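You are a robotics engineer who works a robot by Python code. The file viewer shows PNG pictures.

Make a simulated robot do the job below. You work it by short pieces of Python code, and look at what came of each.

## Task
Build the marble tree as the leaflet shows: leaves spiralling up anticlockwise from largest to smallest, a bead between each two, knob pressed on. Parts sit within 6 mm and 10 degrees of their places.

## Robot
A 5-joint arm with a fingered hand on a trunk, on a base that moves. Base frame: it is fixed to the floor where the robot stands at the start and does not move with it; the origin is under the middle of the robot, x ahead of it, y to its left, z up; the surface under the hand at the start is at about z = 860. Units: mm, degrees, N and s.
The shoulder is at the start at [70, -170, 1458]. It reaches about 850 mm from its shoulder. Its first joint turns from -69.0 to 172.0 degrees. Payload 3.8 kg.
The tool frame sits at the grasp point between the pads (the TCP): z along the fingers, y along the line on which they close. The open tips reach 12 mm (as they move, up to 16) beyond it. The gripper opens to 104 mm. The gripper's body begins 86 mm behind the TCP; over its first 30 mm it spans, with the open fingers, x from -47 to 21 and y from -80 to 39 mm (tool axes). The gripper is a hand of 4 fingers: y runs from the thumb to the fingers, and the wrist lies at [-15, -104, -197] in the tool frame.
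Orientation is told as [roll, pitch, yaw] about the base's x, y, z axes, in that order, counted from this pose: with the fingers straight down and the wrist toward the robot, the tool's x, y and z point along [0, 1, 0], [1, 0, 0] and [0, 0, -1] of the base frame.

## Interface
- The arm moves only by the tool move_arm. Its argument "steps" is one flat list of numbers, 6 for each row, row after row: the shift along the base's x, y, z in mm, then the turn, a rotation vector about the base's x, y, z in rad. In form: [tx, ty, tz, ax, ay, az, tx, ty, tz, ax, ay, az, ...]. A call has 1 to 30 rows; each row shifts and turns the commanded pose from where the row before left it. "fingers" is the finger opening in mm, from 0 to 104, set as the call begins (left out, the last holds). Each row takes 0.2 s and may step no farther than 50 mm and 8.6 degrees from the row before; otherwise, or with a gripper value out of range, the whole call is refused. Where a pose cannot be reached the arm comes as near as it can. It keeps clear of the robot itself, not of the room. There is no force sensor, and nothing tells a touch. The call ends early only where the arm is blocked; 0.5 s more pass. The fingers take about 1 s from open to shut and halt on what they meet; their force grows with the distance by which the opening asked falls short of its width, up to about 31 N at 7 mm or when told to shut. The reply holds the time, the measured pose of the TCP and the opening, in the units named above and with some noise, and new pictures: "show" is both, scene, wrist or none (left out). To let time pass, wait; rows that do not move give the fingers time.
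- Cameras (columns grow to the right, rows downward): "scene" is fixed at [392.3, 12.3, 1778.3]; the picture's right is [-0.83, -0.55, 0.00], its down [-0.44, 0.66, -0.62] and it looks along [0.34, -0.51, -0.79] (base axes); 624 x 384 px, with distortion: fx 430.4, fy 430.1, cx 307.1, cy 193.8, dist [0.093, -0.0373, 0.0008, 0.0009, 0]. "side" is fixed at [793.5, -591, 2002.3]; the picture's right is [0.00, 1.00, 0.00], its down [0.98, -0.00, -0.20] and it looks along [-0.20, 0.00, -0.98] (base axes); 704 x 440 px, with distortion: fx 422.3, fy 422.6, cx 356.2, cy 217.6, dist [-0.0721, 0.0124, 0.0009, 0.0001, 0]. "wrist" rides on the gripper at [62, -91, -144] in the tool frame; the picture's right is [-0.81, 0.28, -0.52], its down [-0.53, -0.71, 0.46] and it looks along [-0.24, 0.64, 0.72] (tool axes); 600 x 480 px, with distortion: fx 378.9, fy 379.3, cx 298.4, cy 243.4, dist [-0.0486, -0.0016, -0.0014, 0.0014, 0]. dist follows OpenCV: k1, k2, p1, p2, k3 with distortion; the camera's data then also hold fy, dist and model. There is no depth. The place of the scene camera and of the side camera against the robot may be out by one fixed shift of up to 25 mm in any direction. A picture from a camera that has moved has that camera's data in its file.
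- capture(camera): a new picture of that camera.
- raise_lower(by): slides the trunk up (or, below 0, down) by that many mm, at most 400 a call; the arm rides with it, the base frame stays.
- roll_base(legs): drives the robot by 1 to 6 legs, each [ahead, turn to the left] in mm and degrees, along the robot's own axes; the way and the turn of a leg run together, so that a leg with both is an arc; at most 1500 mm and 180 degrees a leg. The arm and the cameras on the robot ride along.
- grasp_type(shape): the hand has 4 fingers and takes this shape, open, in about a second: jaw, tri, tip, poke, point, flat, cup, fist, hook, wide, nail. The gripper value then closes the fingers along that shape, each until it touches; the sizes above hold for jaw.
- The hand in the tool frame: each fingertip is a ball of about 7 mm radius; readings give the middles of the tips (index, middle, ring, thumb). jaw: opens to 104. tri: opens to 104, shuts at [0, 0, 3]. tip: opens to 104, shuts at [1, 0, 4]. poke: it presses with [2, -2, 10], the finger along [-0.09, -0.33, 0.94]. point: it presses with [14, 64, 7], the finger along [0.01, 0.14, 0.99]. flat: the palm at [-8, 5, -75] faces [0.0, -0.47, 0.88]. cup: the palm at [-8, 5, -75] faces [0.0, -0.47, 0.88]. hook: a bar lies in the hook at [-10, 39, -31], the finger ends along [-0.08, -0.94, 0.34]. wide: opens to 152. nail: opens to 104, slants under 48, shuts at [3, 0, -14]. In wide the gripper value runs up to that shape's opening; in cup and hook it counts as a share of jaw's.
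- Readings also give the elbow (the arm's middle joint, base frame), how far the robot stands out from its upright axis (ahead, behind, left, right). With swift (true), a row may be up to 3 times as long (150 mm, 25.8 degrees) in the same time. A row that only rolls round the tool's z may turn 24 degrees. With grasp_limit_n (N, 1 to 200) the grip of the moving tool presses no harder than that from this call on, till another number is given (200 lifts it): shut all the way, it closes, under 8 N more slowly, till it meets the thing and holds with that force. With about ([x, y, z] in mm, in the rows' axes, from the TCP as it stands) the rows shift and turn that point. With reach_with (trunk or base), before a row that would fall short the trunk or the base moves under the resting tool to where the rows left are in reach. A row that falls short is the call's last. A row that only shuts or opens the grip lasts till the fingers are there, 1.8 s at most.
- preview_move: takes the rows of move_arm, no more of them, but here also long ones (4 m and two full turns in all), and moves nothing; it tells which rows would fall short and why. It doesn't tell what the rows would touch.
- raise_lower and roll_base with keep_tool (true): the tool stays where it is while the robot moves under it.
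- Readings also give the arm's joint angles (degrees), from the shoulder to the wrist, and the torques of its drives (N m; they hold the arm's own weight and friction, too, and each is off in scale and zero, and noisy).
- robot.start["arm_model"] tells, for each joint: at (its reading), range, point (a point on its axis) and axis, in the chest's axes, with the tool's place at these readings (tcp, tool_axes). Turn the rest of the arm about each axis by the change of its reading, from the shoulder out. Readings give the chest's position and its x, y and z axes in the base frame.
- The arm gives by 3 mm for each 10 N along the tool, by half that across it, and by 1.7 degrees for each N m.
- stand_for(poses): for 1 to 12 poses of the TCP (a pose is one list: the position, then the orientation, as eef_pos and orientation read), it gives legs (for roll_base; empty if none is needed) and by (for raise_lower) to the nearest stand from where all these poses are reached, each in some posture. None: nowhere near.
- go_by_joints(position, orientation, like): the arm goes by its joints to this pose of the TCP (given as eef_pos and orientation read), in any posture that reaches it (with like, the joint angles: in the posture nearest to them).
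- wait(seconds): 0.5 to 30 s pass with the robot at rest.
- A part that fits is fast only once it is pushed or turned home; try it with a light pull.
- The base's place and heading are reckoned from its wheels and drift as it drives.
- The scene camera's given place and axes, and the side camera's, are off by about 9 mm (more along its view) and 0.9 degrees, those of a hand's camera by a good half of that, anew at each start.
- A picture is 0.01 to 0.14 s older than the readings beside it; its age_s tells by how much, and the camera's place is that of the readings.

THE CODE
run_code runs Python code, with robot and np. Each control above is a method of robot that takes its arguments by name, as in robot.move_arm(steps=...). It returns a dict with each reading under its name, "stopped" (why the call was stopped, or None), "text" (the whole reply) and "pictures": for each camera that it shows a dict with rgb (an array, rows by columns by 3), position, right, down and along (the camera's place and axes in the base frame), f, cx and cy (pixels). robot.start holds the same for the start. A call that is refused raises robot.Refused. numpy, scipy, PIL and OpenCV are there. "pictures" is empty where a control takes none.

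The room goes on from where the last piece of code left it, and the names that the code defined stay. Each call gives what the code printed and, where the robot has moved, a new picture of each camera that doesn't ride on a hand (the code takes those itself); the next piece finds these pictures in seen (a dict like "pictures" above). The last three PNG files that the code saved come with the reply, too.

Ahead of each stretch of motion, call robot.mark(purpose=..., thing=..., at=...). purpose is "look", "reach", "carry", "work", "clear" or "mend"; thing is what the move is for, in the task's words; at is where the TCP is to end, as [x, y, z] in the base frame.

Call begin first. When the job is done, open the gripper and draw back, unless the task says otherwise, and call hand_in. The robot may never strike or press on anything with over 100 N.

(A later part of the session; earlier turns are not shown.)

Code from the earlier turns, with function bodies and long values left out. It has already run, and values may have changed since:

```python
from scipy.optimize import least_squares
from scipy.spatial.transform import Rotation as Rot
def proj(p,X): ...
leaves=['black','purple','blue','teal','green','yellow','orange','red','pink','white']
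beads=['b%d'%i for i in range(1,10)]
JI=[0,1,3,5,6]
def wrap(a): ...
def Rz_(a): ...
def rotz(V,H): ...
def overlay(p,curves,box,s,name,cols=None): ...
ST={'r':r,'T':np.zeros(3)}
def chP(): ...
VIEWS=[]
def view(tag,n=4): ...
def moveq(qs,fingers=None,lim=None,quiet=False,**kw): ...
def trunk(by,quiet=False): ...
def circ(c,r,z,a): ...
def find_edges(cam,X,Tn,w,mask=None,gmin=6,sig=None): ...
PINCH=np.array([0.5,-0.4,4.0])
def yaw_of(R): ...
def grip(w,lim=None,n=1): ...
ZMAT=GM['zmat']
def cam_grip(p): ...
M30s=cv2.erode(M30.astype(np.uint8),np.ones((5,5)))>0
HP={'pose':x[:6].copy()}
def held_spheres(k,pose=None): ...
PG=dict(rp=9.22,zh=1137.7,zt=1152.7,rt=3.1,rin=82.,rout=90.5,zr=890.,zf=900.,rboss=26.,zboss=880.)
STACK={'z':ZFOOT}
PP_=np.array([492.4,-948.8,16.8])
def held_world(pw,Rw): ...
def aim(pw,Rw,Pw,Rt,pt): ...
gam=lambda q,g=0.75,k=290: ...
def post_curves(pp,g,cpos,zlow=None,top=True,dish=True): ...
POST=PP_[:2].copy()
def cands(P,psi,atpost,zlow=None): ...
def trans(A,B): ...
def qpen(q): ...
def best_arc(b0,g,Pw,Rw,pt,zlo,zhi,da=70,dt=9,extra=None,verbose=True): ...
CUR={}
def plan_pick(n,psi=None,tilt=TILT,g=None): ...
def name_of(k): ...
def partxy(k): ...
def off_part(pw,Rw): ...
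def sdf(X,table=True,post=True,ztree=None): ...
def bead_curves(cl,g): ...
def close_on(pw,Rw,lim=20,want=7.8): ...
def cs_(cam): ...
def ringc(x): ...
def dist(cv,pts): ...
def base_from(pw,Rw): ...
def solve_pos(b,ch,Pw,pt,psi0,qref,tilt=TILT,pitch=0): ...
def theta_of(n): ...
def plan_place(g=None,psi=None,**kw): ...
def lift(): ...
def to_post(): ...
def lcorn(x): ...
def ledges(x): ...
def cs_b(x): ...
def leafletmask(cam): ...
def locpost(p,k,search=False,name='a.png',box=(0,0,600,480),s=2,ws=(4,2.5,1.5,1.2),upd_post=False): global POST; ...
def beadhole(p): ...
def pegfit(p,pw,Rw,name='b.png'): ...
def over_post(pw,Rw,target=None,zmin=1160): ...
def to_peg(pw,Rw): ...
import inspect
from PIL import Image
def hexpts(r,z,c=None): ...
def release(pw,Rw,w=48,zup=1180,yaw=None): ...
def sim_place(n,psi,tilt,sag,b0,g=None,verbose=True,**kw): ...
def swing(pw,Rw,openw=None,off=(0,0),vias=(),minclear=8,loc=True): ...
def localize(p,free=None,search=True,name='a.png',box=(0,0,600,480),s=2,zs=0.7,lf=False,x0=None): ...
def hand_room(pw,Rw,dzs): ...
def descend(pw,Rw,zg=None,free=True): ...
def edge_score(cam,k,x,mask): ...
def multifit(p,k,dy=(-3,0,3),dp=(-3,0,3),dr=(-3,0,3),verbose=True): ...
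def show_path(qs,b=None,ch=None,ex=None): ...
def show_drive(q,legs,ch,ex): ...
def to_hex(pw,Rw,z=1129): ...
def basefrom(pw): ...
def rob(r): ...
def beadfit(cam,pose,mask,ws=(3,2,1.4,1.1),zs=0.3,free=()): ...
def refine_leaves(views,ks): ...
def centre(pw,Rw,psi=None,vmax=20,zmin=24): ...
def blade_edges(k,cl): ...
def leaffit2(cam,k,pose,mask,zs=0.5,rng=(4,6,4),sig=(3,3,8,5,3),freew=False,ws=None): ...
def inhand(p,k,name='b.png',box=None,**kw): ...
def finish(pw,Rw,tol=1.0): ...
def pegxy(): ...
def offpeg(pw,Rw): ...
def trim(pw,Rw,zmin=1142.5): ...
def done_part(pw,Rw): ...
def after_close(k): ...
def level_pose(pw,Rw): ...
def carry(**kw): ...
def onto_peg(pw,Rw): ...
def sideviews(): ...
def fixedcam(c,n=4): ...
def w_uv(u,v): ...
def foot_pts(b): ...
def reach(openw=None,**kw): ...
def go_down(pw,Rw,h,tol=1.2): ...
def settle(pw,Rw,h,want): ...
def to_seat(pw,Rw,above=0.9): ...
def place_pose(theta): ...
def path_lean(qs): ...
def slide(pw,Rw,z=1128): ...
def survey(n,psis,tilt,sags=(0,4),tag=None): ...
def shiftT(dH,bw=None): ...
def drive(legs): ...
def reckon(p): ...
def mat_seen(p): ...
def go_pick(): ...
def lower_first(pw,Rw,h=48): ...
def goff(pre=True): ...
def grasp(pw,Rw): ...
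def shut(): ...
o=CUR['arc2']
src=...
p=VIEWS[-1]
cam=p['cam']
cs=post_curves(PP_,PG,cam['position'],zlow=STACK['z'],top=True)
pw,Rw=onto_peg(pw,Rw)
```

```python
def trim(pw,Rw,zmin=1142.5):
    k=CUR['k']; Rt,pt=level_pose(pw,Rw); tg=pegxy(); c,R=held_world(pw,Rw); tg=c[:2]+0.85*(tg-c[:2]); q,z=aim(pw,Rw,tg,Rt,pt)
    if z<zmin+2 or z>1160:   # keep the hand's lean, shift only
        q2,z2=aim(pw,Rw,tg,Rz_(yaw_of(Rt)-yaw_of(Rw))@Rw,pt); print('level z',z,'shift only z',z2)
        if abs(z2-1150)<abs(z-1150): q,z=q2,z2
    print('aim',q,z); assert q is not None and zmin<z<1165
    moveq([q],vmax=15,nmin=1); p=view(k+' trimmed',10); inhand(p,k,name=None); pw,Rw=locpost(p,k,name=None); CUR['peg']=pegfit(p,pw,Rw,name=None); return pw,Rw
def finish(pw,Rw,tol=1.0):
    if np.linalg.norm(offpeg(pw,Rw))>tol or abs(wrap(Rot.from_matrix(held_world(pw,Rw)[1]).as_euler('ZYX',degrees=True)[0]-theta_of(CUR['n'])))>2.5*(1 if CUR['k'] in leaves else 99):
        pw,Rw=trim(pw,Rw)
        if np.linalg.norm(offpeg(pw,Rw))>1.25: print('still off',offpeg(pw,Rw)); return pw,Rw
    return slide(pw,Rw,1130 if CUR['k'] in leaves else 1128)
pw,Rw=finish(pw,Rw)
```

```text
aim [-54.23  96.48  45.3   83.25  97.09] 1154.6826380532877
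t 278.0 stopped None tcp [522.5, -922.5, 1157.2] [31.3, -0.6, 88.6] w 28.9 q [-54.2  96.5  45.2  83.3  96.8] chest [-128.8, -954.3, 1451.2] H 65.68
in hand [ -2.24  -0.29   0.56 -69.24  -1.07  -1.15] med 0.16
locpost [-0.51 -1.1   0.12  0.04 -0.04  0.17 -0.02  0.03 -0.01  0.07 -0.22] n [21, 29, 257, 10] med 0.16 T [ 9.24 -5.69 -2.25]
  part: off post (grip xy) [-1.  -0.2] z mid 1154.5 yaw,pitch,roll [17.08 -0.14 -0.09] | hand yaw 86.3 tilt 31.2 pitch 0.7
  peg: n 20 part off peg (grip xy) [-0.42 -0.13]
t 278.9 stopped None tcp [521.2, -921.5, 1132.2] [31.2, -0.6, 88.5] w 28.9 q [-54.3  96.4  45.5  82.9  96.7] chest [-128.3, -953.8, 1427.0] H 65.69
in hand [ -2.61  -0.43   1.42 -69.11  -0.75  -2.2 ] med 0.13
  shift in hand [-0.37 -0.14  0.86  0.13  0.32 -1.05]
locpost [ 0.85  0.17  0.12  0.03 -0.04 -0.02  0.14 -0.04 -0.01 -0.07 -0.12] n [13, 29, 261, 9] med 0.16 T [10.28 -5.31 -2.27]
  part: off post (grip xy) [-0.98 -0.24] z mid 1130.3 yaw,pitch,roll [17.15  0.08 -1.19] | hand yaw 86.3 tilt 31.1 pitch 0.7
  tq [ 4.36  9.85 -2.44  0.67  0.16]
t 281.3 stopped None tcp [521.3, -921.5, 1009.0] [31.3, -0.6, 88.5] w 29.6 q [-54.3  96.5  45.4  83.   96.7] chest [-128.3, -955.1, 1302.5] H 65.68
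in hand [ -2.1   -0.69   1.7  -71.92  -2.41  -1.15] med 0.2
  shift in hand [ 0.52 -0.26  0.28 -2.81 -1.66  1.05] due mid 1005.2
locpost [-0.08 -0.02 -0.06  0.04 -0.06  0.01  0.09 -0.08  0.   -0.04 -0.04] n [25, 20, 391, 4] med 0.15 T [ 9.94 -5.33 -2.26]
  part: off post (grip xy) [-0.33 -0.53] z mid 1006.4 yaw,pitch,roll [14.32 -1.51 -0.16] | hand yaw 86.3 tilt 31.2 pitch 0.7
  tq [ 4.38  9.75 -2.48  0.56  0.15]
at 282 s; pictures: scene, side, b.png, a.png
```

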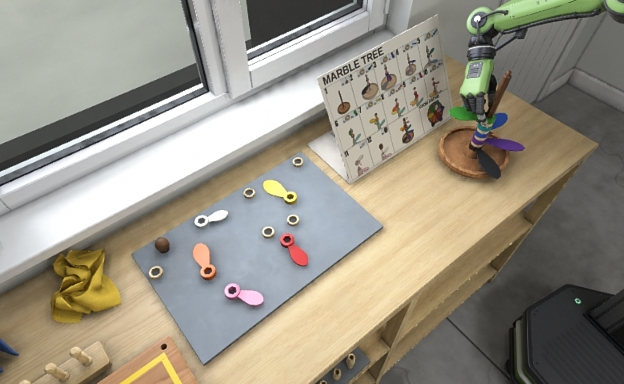

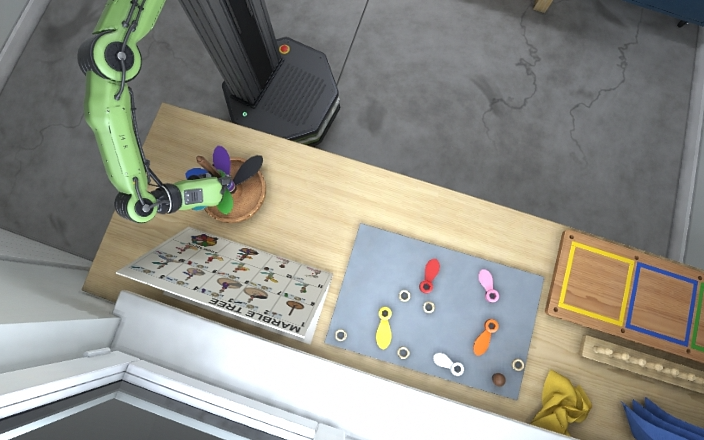

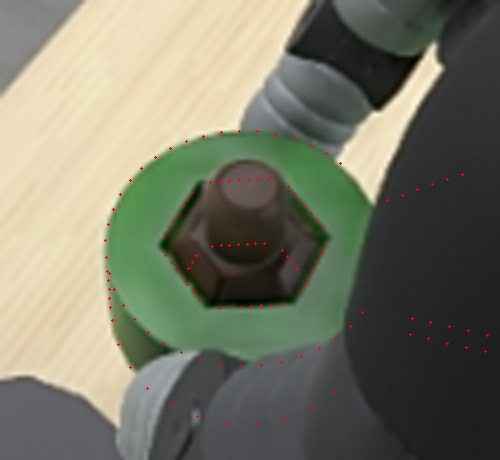

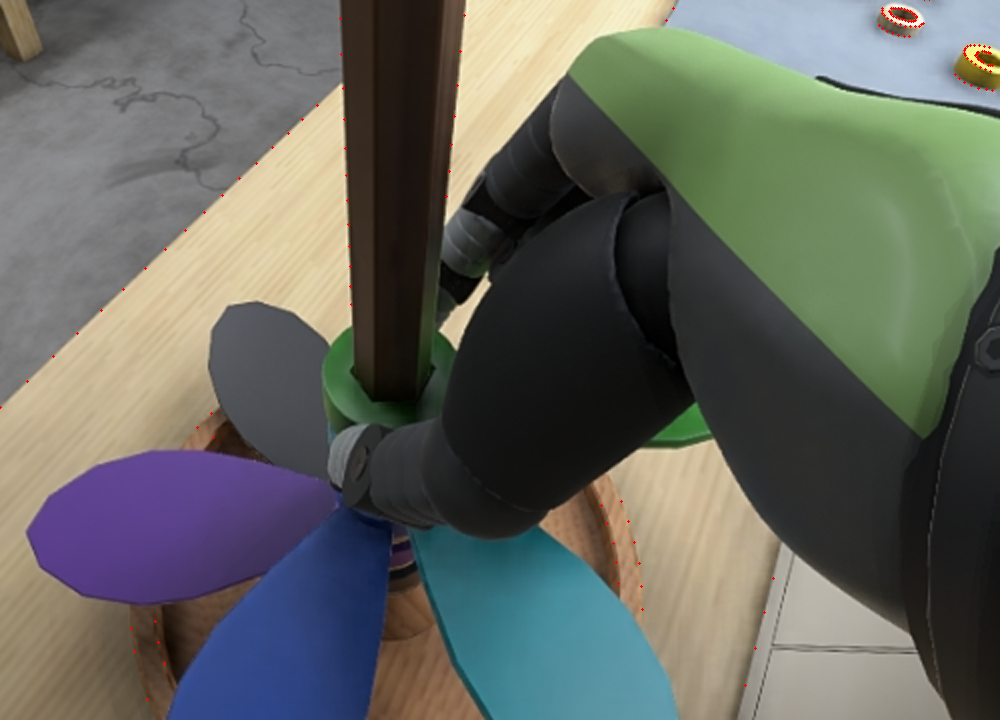

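```python
pw,Rw=done_part(pw,Rw); plan_pick(9)
```

```text
t 282.9 stopped None tcp [521.6, -921.6, 1008.8] [31.3, -0.6, 88.5] w 47.1 q [-54.3  96.5  45.4  83.   96.7] chest [-128.1, -955.0, 1302.5] H 65.68
tips [-0.3, 31.2, 3.4] [-0.1, -31.9, 3.1] tq [4.96, 10.56, 1.06, -2.54, 0.22, 0.63, 0.22]
in hand [ -2.5   -0.18   1.81 -70.59   1.41  -1.88] med 0.19
  part: off post (grip xy) [-0.73 -0.02] z mid 1006.5 yaw,pitch,roll [15.71  2.28 -0.87] | hand yaw 86.3 tilt 31.2 pitch 0.7
t 285.4 stopped None tcp [522.8, -922.6, 1182.7] [31.4, -0.7, 88.6] w 47.5 q [-54.2  96.6  44.9  83.7  96.9] chest [-126.9, -954.6, 1474.6] H 65.68
locpost [ 0.14  0.82  0.08  0.03 -0.02 -0.08  0.18 -0.09  0.01  0.03 -0.09] n [5, 12, 237, 11] med 0.12 T [11.16 -3.77 -2.34]
pinch [ 493.35 -946.87 1179.73]
placed green z mid 1003.0 (due 1004.0) yaw 377.0 (due 376.7) pitch 1.2 roll -0.7 med 0.07
b3     pick  uvH [ 204. -407.   69.] ch 1262.0 q [-44.  80.  46.  48. 120.] psi 40.0 tag 0.0 rel [ 299. -670. -383.] arc [554.   5.  -6.]
b3     place uvH [ 196. -405.  -13.] ch 1308.0 q [-42. 112. 103.  -8. 152.] psi -40.0 tag 0.0 rel [ 525. -396. -289.] arc [ -5. -82.   7.]
yellow pick  uvH [ 184. -415.   62.] ch 1398.0 q [ 13.  45.  40. -76. 151.] psi -98.0 tag 95.0 rel [ 287. -718. -519.] arc [-16.  75.   0.]
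yellow place uvH [ 116. -494.    3.] ch 1332.0 q [-42. 105.  88.  11. 140.] psi -18.0 tag 95.0 rel [ 506. -466. -302.] arc [-110.  -60.    1.]
b2     pick  uvH [ 171. -441.   50.] ch 1216.0 q [-44.  98.  78.   8. 146.] psi 10.0 tag 0.0 rel [ 477. -571. -337.] arc [78. 47.  1.]
b2     place uvH [  94. -513.    4.] ch 1334.0 q [-42. 108.  88.   9. 145.] psi -20.0 tag 0.0 rel [ 520. -469. -290.] arc [-108.  -45.    1.]
arc 554 6.4 (resid -6) cost 2.4 q [-44.  80.  41.  52. 121.] z -372 [-391 -350] dq 3.0 gap 49
b3 psi 40.0 tag 0.0 drive clear 24 swing clear 139 fingers 9.1 hover z 1103
at 285 s; pictures: scene, side, a.png
```

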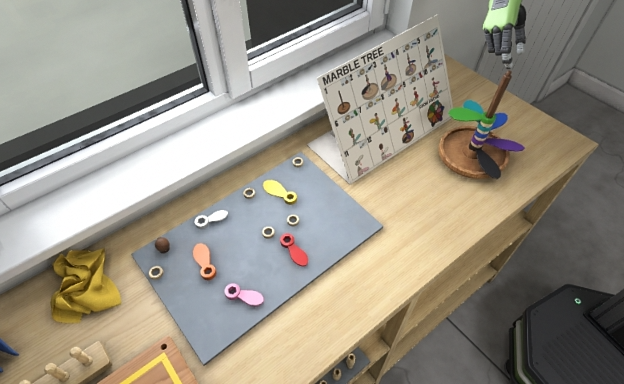

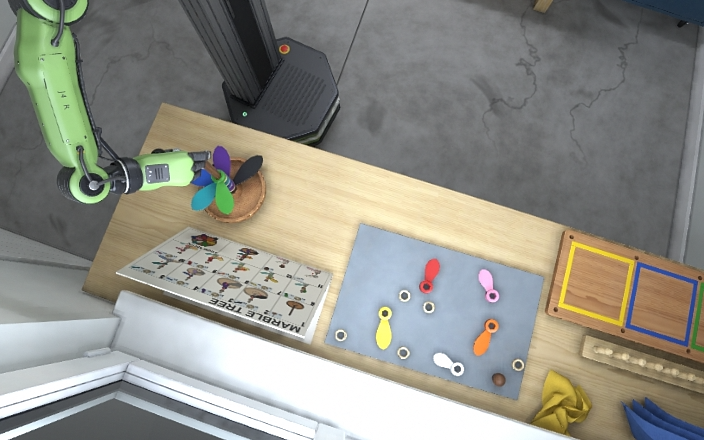

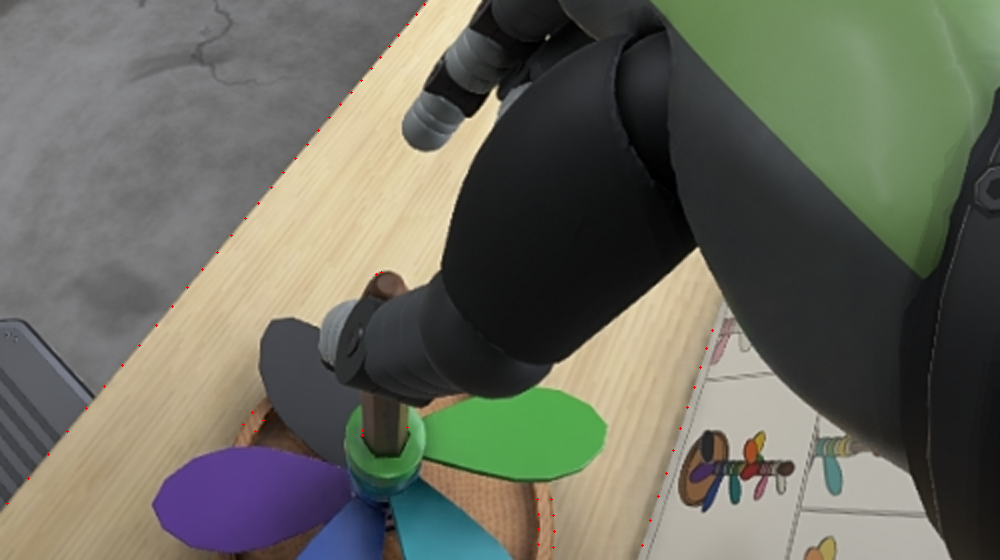

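```python
pw,Rw=reach()
```

```text
t 288.8 stopped None tcp [714.4, -327.1, 1184.5] [31.3, -0.8, 95.4] w 47.0 q [-54.2  96.6  44.9  83.8  96.9] chest [72.7, -433.7, 1475.9] H 72.38
loc [ 1.61 -0.94  0.1   0.02 -0.01 -0.14  0.    0.    0.  ] n 93 med 0.13 T [14.49 -2.94 -2.59] pinch [ 711.18 -361.46 1181.27] yaw 92.8 tilt 31.3 pitch 0.8
seen 96 base [  67.55 -439.48   69.8 ] planned [  65.87 -444.62   69.73]
lower by -182 clear 22 end above mat 48 dq [ 10. -17.  -5. -31.  24.]
t 291.4 stopped None tcp [713.9, -323.6, 1001.9] [31.3, -0.7, 95.3] w 47.0 q [-54.2  96.5  45.1  83.5  96.7] chest [73.8, -432.0, 1294.8] H 72.37
to [-44.33  79.38  40.04  52.74 120.56] hover z 920 clear 24
t 293.7 stopped None tcp [814.6, -376.4, 922.5] [30.5, 0.3, 42.8] w 44.3 q [-44.4  79.7  39.6  53.7 121.1] chest [73.0, -433.1, 1291.8] H 72.37
loc [ 1.82 -0.77 -0.6  -0.03 -0.   -0.04  0.    0.    0.  ] n 284 med 0.26 T [16.59 -3.15 -2.63] pinch [ 811.62 -415.44  919.01] yaw 40.2 tilt 30.4 pitch -0.3
  pinch off part (grip xy) [ 1.92 -2.15] above mat 48.7
at 294 s; pictures: scene, side, a.png, b.png
```

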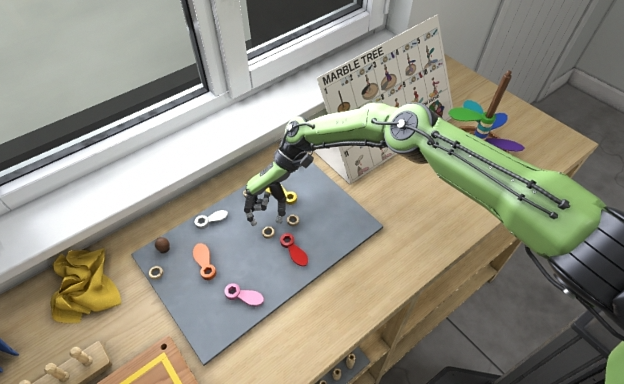

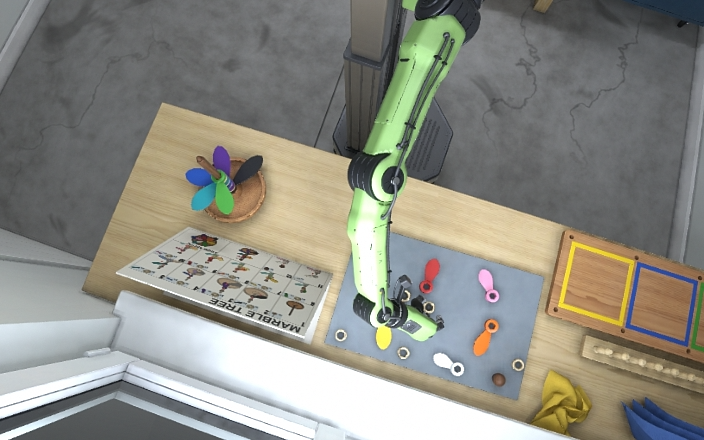

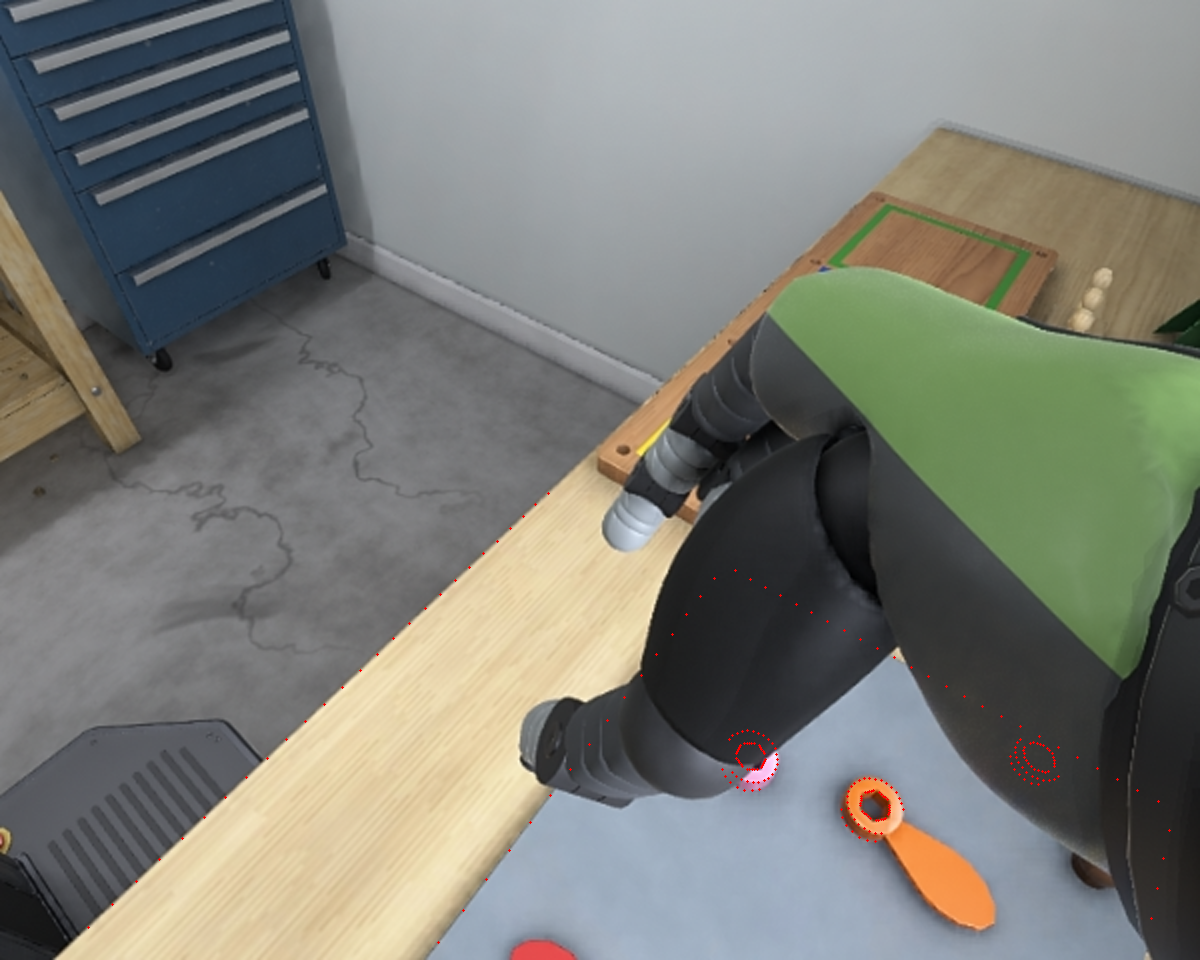

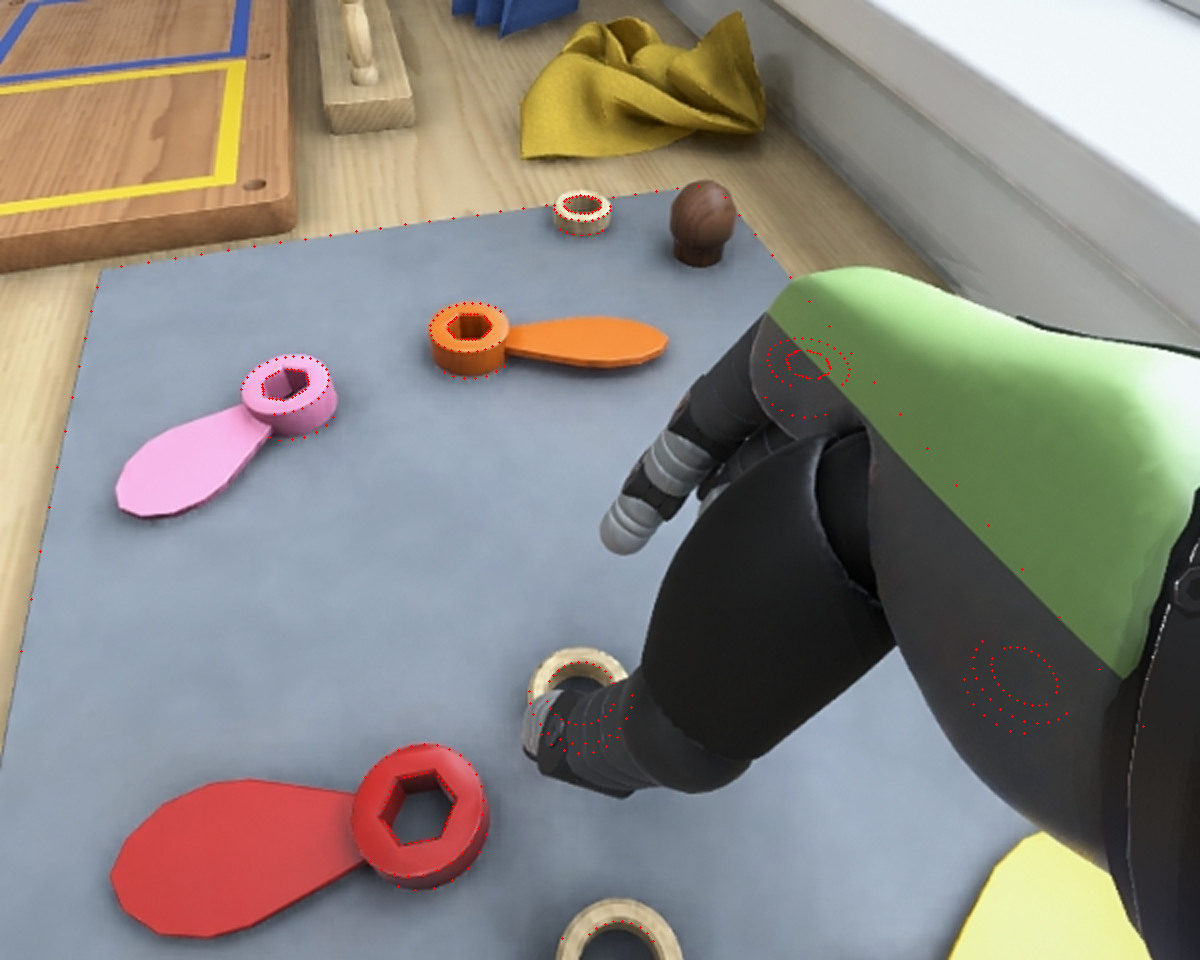

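```python
pw,Rw=go_down(pw,Rw,6.9)
```

```text
centre [-44.33  79.17  40.68  52.23 120.18] 912.0772292777585
t 295.0 stopped None tcp [812.6, -377.0, 915.6] [30.0, -0.1, 42.8] w 44.3 q [-44.3  79.2  40.7  52.2 120.1] chest [73.2, -433.0, 1291.8] H 72.37
loc [-0.04  0.57 -0.44 -0.04  0.02  0.09  0.    0.    0.  ] n 287 med 0.25 T [15.9  -3.83 -2.54] pinch [ 809.88 -413.92  912.37] yaw 40.3 tilt 30.0 pitch 0.1
  pinch off part (grip xy) [1.57 0.14] above mat 42.0
t 296.1 stopped None tcp [812.5, -375.6, 881.7] [29.8, -0.4, 42.7] w 44.4 q [-44.2  78.9  40.9  51.7 119.8] chest [72.6, -432.8, 1257.5] H 72.37
dtq [ 0.26 -0.79  0.15 -0.09 -0.08]
loc [ 0.15 -0.63 -0.24 -0.06 -0.01 -0.01 -0.28  0.14  0.  ] n 319 med 0.27 T [16.11 -4.34 -2.54] pinch [ 809.5  -414.02  877.63] yaw 40.1 tilt 29.7 pitch 0.3
  pinch off part (grip xy) [1.34 0.02] above mat 7.3
at 296 s; pictures: scene, side, a.png
```

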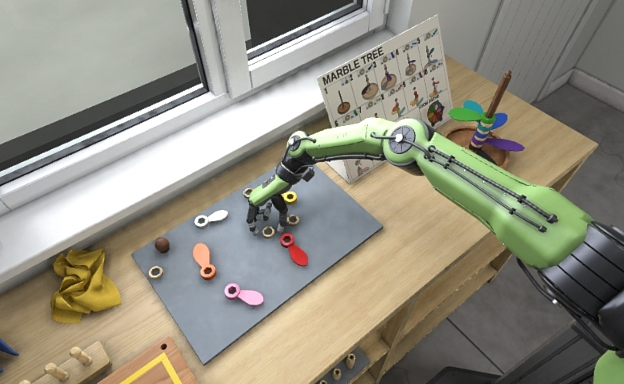

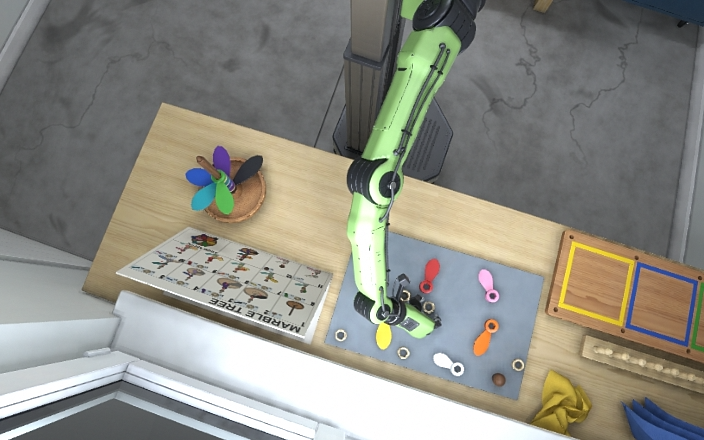

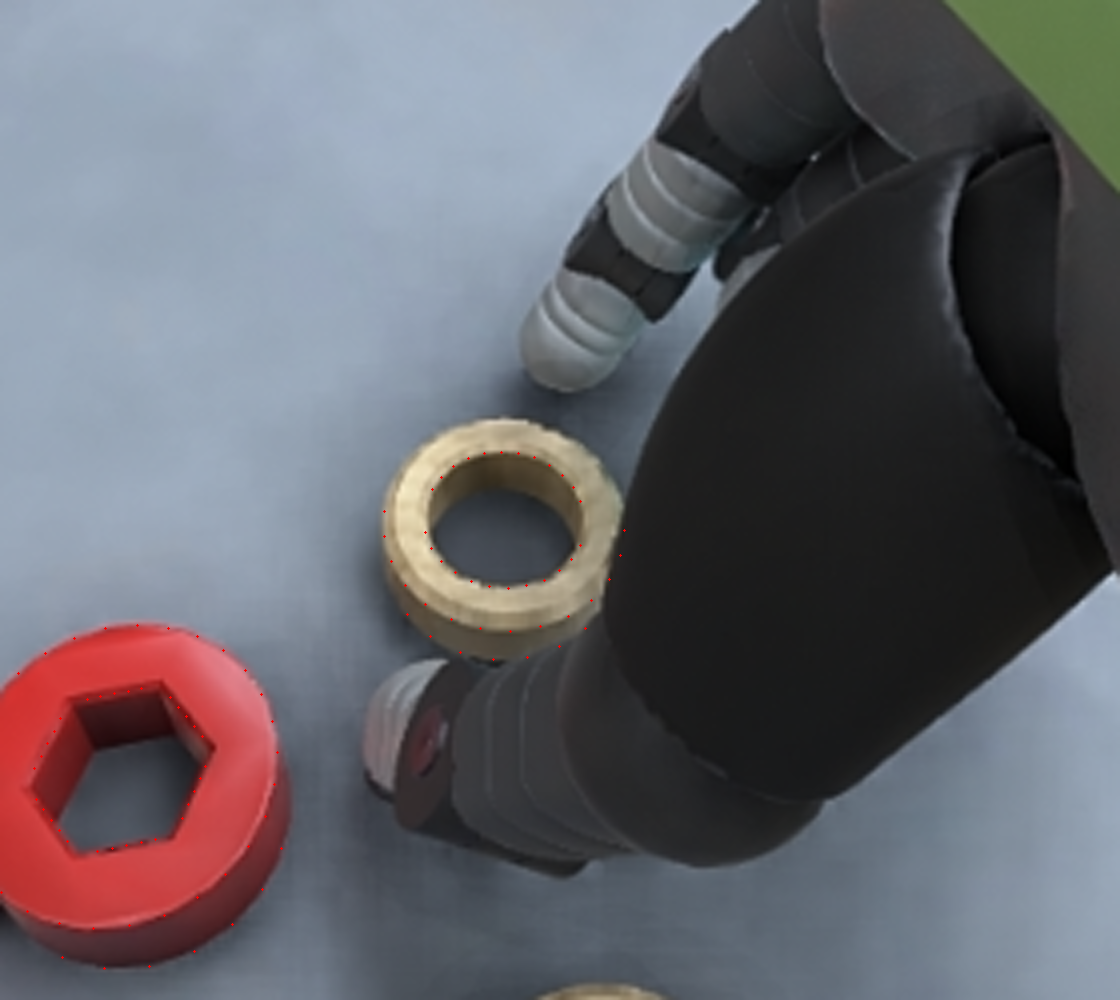

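```python
ok=grasp(pw,Rw)
if ok and np.abs(HP['pose'][4:]).max()<3 and abs(HP['pose'][1])<2:
    pw,Rw=carry(); print(ST['r']['fingertips'])
```

```text
pinch off part (grip xy) [1.34 0.02] above mat 7.3
t 297.8 stopped None tcp [812.6, -375.8, 881.4] [29.7, -0.4, 42.7] w 23.7 q [-44.2  78.9  41.   51.5 119.8] chest [72.4, -432.8, 1257.6] H 72.37
tips [-0.6, 16.3, 4.6] [0.0, -23.4, 3.5] tq [1.51, 12.0, 1.05, -1.41, 0.22, 0.27, 0.11]
loc [ 0.14  0.02 -0.47 -0.09 -0.03 -0.05  0.    0.    0.  ] n 289 med 0.28 T [16.6  -3.64 -2.59] pinch [ 809.58 -414.28  877.43] yaw 40.0 tilt 29.6 pitch 0.3
expected [-2.    0.24 -1.57  0.    0.31  0.39]
in hand [-3.34  0.48 -1.56  0.    0.55  0.1 ] med 0.18
arc -3 -82.7 (resid -5) cost 3.6 q [-42. 114. 101.  -6. 153.] z -284 [-303 -264] dq 4.1 gap 39
place yaw -40.0 tilt 30.0 pitch 0.0 chest 1468 swing clear 141 lean 0 drive clear 21
clear at seat 16.0 chest low 1302
arc -3 -82.7 (resid -5) cost 3.6 q [-42. 114. 101.  -6. 153.] z -284 [-303 -264] dq 4.1 gap 39
place yaw -40.0 tilt 30.0 pitch 0.0 chest 1468 swing clear 141 lean 0 drive clear 21
clear at seat 16.0 chest low 1302
t 300.7 stopped None tcp [814.6, -375.7, 1089.6] [30.0, -0.1, 42.7] w 24.2 q [-44.3  79.2  40.7  52.2 120.1] chest [73.0, -431.9, 1465.5] H 72.37
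[-0.6, 16.3, 4.6] [0.0, -23.4, 3.5]
in hand [-3.57  0.08 -1.5   0.   -0.89  0.06] med 0.1
arc -4 -82.7 (resid -5) cost 3.6 q [-42. 114. 101.  -6. 153.] z -284 [-302 -264] dq 4.1 gap 38
place yaw -40.0 tilt 30.0 pitch 0.0 chest 1468 swing clear 142 lean 0 drive clear 21
clear at seat 16.0 chest low 1302
arrive z 1182
t 303.6 stopped None tcp [620.7, -48.2, 1187.4] [29.6, -0.2, 44.8] w 22.5 q [-42.2 113.8 101.7  -7.3 153.2] chest [73.4, -432.5, 1469.4] H 72.36
t 307.7 stopped None tcp [509.8, -936.7, 1187.6] [29.6, -0.2, -38.8] w 22.0 q [-42.1 113.7 101.7  -7.3 153. ] chest [70.0, -435.3, 1468.6] H -11.51
in hand [-2.57  0.66 -1.82  0.    1.81 -1.22] med 0.15
locpost [-3.78 -3.52  0.98 -0.05 -0.02 -0.2   0.02  0.01 -0.   -0.02 -0.18] n [30, 35, 0, 55] med 0.23 T [ 5.15 -6.88 -1.36]
  part: off post (grip xy) [ 1.8  -2.99] z mid 1183.2 yaw,pitch,roll [-40.3    1.51  -1.62] | hand yaw -40.3 tilt 29.6 pitch 0.3
base [  64.78 -443.72  -12.87] planned [  66.51 -440.28  -12.93]
[[0.5, 17.7, 6.0], [-7.9, -2.3, -53.8], [-25.3, -5.1, -60.9], [0.5, -22.5, 3.9]]
at 308 s; pictures: scene, side, b.png, a.png
```

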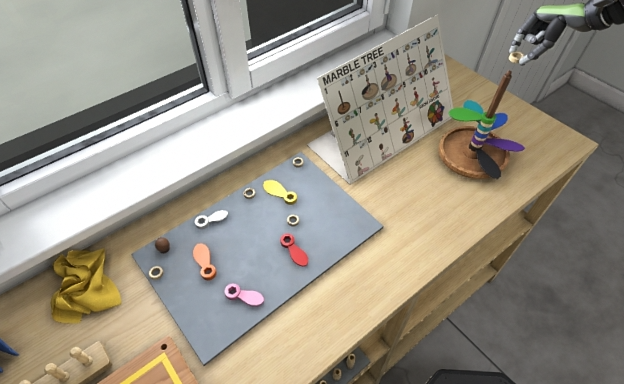

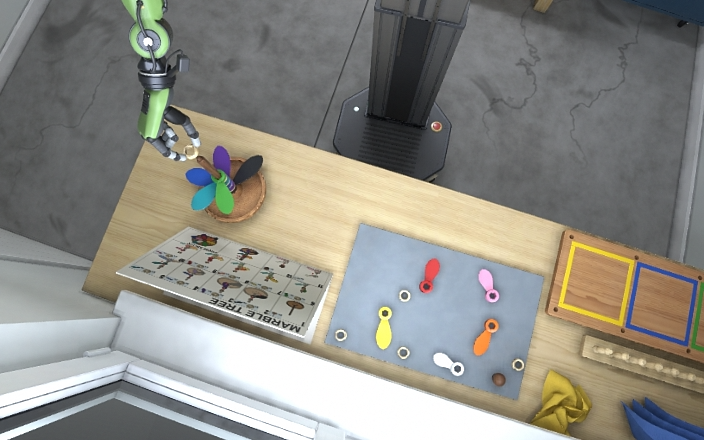

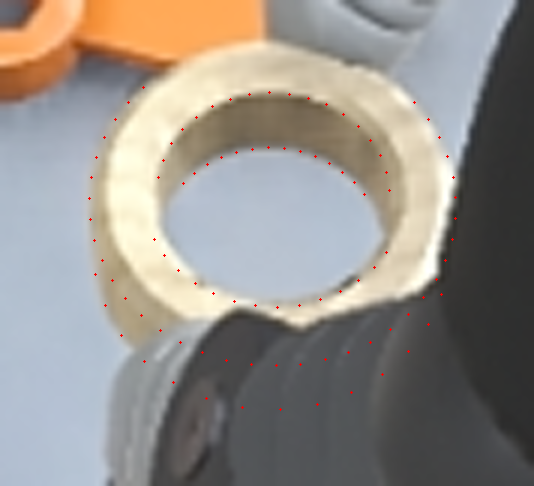

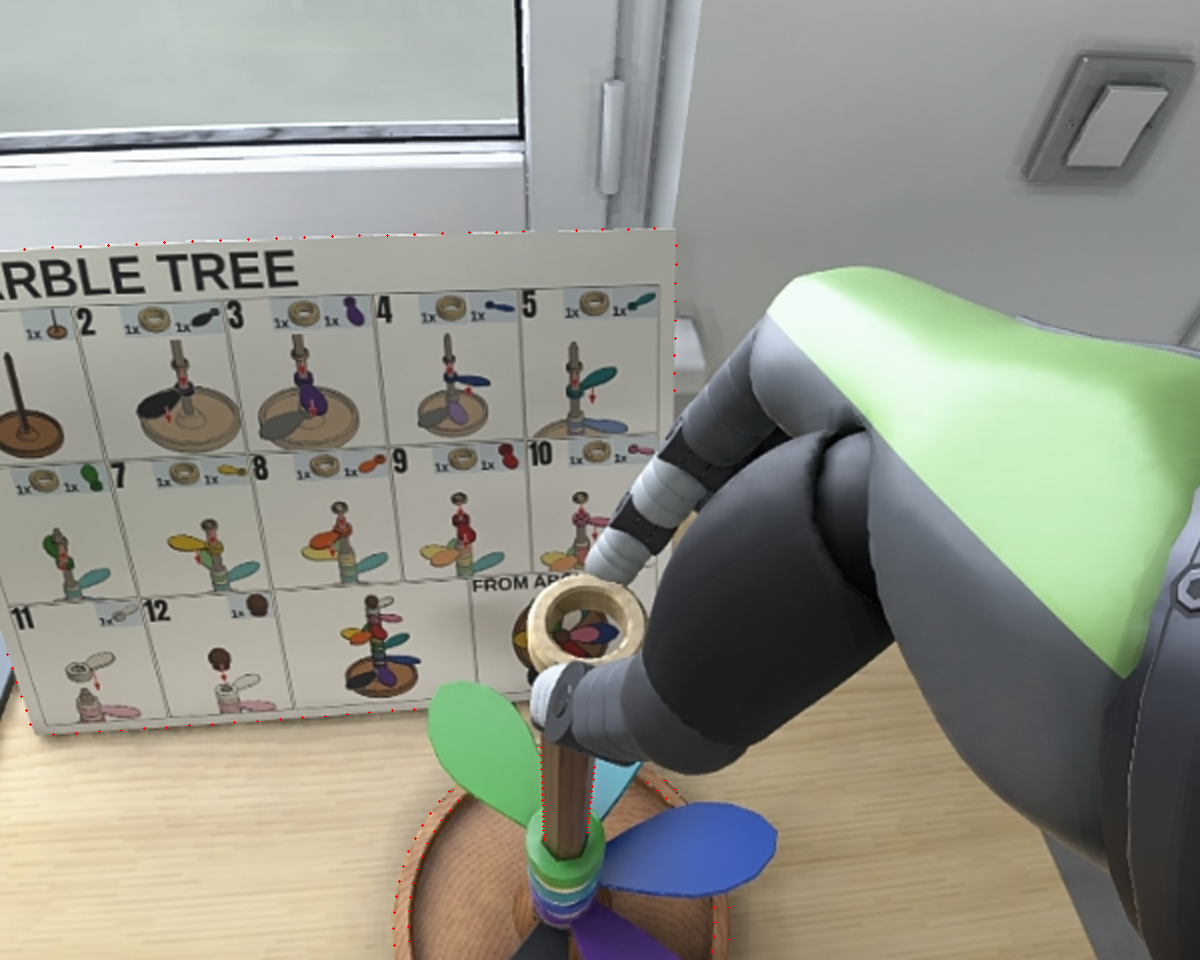

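```python
def onto_peg(pw,Rw):
    c,R=held_world(pw,Rw); a=Rot.from_matrix(R).as_euler('ZYX',degrees=True); k=CUR['k']
    if np.linalg.norm(c[:2]-POST)>1.8 or np.abs(a[1:]).max()>3 or (k in leaves and abs(wrap(a[0]-theta_of(CUR['n'])))>3):
        tg=POST+rotz(np.array([0,-0.2]),yaw_of(Rw)); Rt,pt=level_pose(pw,Rw); q,z=aim(pw,Rw,tg,Rt,pt)
        if z<1161:
            up=min(1486.5-chP()[2],1166-z); print('raise first',up); trunk(up); p=view(k+' raised',6); pw,Rw=locpost(p,k,name=None)
        pw,Rw=over_post(pw,Rw,tg)
    return to_peg(pw,Rw)
pw,Rw=onto_peg(pw,Rw); import shutil; shutil.copy('b.png','c.png'); print(offpeg(pw,Rw),ST['r']['fingertips'])
pw,Rw=finish(pw,Rw)
```

```text
aim [-41.8  113.55 102.28  -7.63 153.09] 1184.3016209553082
t 308.4 stopped None tcp [509.3, -934.3, 1188.9] [29.7, -0.4, -38.8] w 21.8 q [-41.9 113.8 102.3  -7.7 153.2] chest [69.6, -435.5, 1468.6] H -11.45
in hand [-2.46  0.16 -2.09  0.    1.17 -1.14] med 0.19
locpost [ 0.54  0.17  0.49 -0.05  0.01  0.07 -0.04  0.02  0.01  0.05  0.  ] n [29, 36, 0, 57] med 0.23 T [ 4.51 -7.36 -1.29]
  part: off post (grip xy) [ 0.46 -0.57] z mid 1183.6 yaw,pitch,roll [-40.18   0.81  -1.43] | hand yaw -40.2 tilt 29.7 pitch 0.4
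t 309.5 stopped None tcp [508.8, -933.0, 1155.8] [30.1, -0.4, -38.8] w 21.8 q [-41.7 113.5 102.3  -7.7 153. ] chest [70.4, -434.4, 1434.1] H -11.46
in hand [-2.25  0.15 -2.41  0.    0.43 -1.78] med 0.16
locpost [-1.03 -0.61  0.5  -0.08  0.02 -0.1  -0.03 -0.07  0.    0.15  0.01] n [16, 33, 0, 53] med 0.23 T [ 5.17 -7.04 -1.39]
  part: off post (grip xy) [-0.21 -0.6 ] z mid 1149.5 yaw,pitch,roll [-40.24  -0.07  -1.82] | hand yaw -40.2 tilt 30.0 pitch 0.5
  peg: n 22 part off peg (grip xy) [ 1.53 -0.17]
[ 1.09 -0.28] [[0.5, 17.7, 6.0], [-7.9, -2.3, -53.8], [-25.3, -5.1, -60.9], [-0.3, -22.3, 3.8]]
aim [-41.81 113.51 102.11  -7.14 153.38] 1148.7843656008436
t 310.5 stopped None tcp [508.9, -934.5, 1155.1] [30.2, 0.1, -38.9] w 21.8 q [-41.9 113.5 102.2  -7.2 153.3] chest [69.8, -434.2, 1434.1] H -11.46
in hand [-2.29  0.13 -2.41  0.    0.98 -1.72] med 0.18
locpost [ 0.97  0.27  0.18 -0.02  0.    0.02 -0.12 -0.01  0.    0.27  0.02] n [15, 34, 0, 54] med 0.26 T [ 5.93 -6.93 -1.37]
  part: off post (grip xy) [-0.21 -0.49] z mid 1148.1 yaw,pitch,roll [-40.22   1.05  -1.53] | hand yaw -40.2 tilt 30.2 pitch -0.1
  peg: n 25 part off peg (grip xy) [ 0.56 -0.22]
t 311.5 stopped None tcp [508.9, -936.0, 1137.7] [30.2, 0.2, -39.0] w 20.9 q [-42.  113.9 101.6  -6.6 153.8] chest [68.9, -433.6, 1415.7] H -11.47
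in hand [-1.   -0.3  -2.33  0.    0.39 -0.79] med 0.33
  shift in hand [ 1.3  -0.43  0.08 -0.   -0.59  0.93]
locpost [-0.11  0.57  0.63 -0.06  0.    0.05 -0.13 -0.04  0.    0.17 -0.19] n [10, 37, 0, 51] med 0.31 T [ 5.06 -6.78 -1.31]
  part: off post (grip xy) [ 1.7  -1.73] z mid 1132.0 yaw,pitch,roll [-40.29   0.56  -0.66] | hand yaw -40.3 tilt 30.1 pitch -0.2
  tq [ 4.66  8.49  0.18  0.24 -0.08]
CHECK before sliding on [[-0.4 -2.8 -2.2]
 [ 4.8  3.  -1.7]]
at 311 s; pictures: scene, side, c.png, b.png
```

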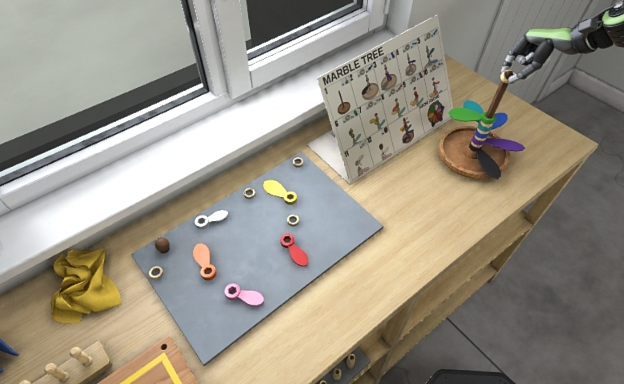

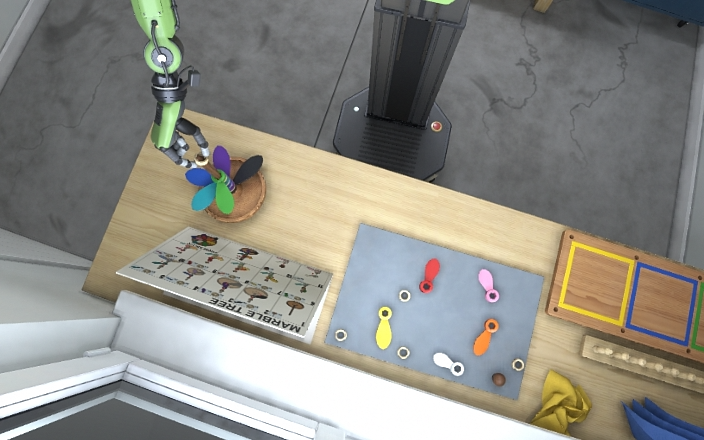

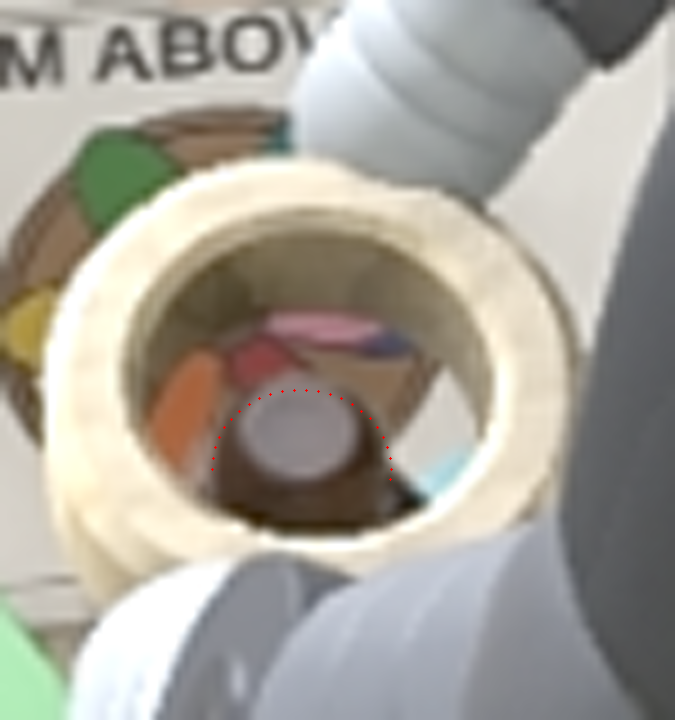

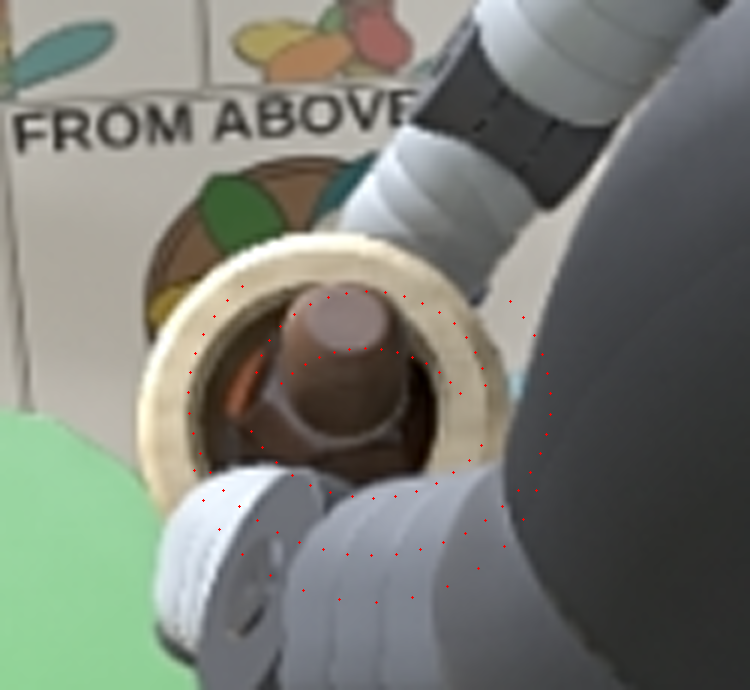

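```python
idx={v['tag']:i for i,v in enumerate(VIEWS)}
cases=[('b1 peg2',-1.9,'far'),('b5 peg',-1.6,'clean'),('b6 peg',-2.55,'far jam'),('b4 peg',-2.0,'near'),('b3 peg',-1.55,'-'),('b3 trimmed',-1.55,'far jam')]
def pegtop(p,c0=None,zt=1148.,r=3.1,mask=None):
    cam=p['cam']; c=np.r_[POST,r] if c0 is None else np.r_[c0,r]
    for w in(3,2,1.3):
        cv=lambda c:circ(c[:2],c[2],zt,np.arange(0,360,15))
        e,n,ok=find_edges(cam,*cv(c),w,mask,gmin=3); o=least_squares(lambda c:np.r_[rob((((proj(cam,cv(c)[0])-e)*n).sum(1)/.35)[ok]),(c[:2]-POST)/2,(c[2]-r)/0.15],c); c=o.x
    return c,ok.sum(),proj(cam,cv(c)[0])
tiles=[]; keep=HP['pose'].copy()
for tag,z0,res in cases:
    v=VIEWS[idx[tag]]; pw_,Rw_=v['toolw']; c,n_,uv=pegtop(v)
    x,m,X=beadfit(cam_grip(v),np.array([-1.5,0,z0,0,0,0.]),M30s,zs=0.02); xf,_,_=beadfit(cam_grip(v),x,M30s,zs=3)
    HP['pose']=x; h,R=held_world(pw_,Rw_); print('%-11s %-8s'%(tag,res),'pose',x.round(2),'free z %.1f'%xf[2],'mid %.1f'%h[2],'off pegtop',rotz(h[:2]-c[:2],-yaw_of(Rw_)),'r %.2f'%c[2],'off post',rotz(h[:2]-POST,-yaw_of(Rw_)),'dz %.1f'%v['dz'])
    tiles.append(overlay(gam(v,.65),[uv,proj(cam_grip(v),X)],(260,275,335,340),7,None))
HP['pose']=keep
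Image.fromarray(np.vstack([np.hstack(tiles[:3]),np.hstack(tiles[3:])])).save('a.png')
```

```text
b1 peg2     far      pose [-2.33 -0.07 -1.9   0.    0.59 -0.7 ] free z -1.7 mid 1149.5 off pegtop [-0.65  0.39] r 3.11 off post [-0.78  0.8 ] dz 0.8
b5 peg      clean    pose [-2.11  0.68 -1.6  -0.    1.33 -0.94] free z -2.2 mid 1149.5 off pegtop [0.12 0.15] r 3.14 off post [0.42 0.76] dz 0.9
b6 peg      far jam  pose [-0.45 -0.24 -2.55  0.    0.02 -0.93] free z -3.2 mid 1150.0 off pegtop [-0.3  -0.49] r 3.33 off post [-0.12 -0.29] dz 0.9
b4 peg      near     pose [-0.68 -1.48 -2.    0.    1.78 -1.83] free z -3.2 mid 1149.7 off pegtop [-0.82  0.28] r 3.13 off post [-0.7   0.37] dz 0.6
b3 peg      -        pose [-2.75 -0.   -1.55 -0.    0.74 -1.72] free z -2.9 mid 1150.4 off pegtop [-0.45 -1.  ] r 3.17 off post [-0.72 -0.75] dz 0.5
b3 trimmed  far jam  pose [-2.84 -0.01 -1.55 -0.    1.61 -1.44] free z -2.0 mid 1149.0 off pegtop [-1.02 -0.97] r 3.15 off post [-0.76 -0.64] dz 0.2
at 311 s; pictures: a.png
```

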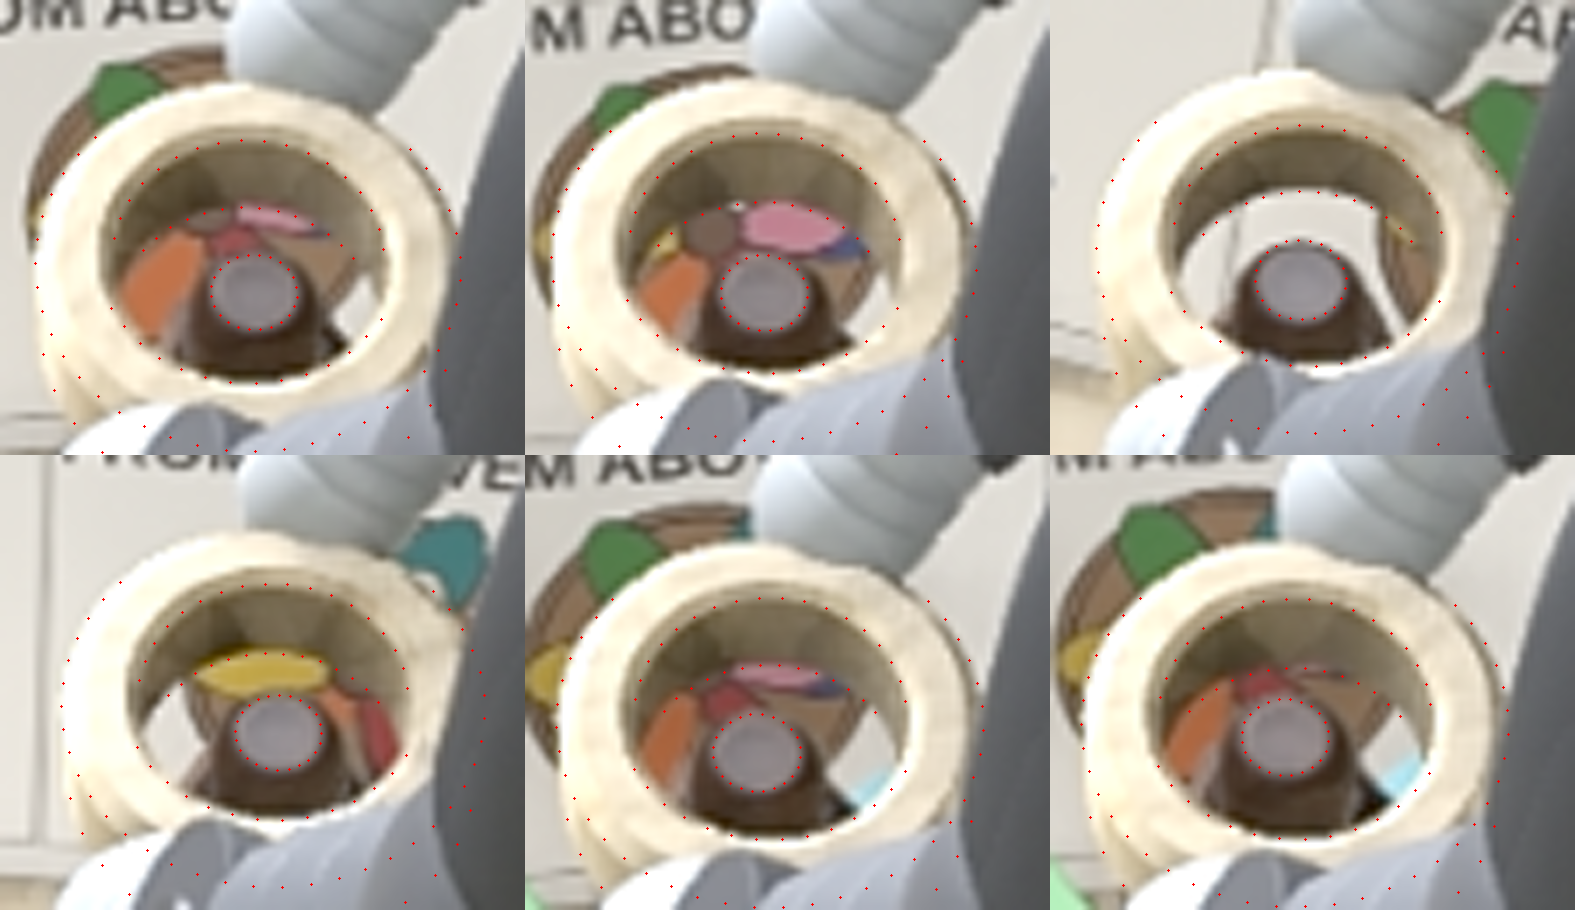

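```python
p=VIEWS[-1]; pw,Rw=p['toolw']; pp=pw+Rw@PINCH
robot.mark(purpose="mend",thing=name_of('b3'),at=[float(v) for v in ST['r']['eef_pos']])
grip(46); HP['k']=None; p=view('b3 eased',8); sideviews(); overlay(p,[],(180,220,420,480),4,'b.png');
```

```text
t 312.7 stopped None tcp [508.1, -934.6, 1133.5] [30.6, 0.3, -39.0] w 47.2 q [-41.8 113.2 102.   -6.8 153.3] chest [69.6, -433.6, 1413.9] H -11.45
tips [0.0, 30.6, 4.2] [0.1, -30.9, 3.3] tq [9.93, 9.72, 1.03, -0.76, 0.25, -0.14, 0.17]
at 313 s; pictures: scene, side, a.png, b.png
```

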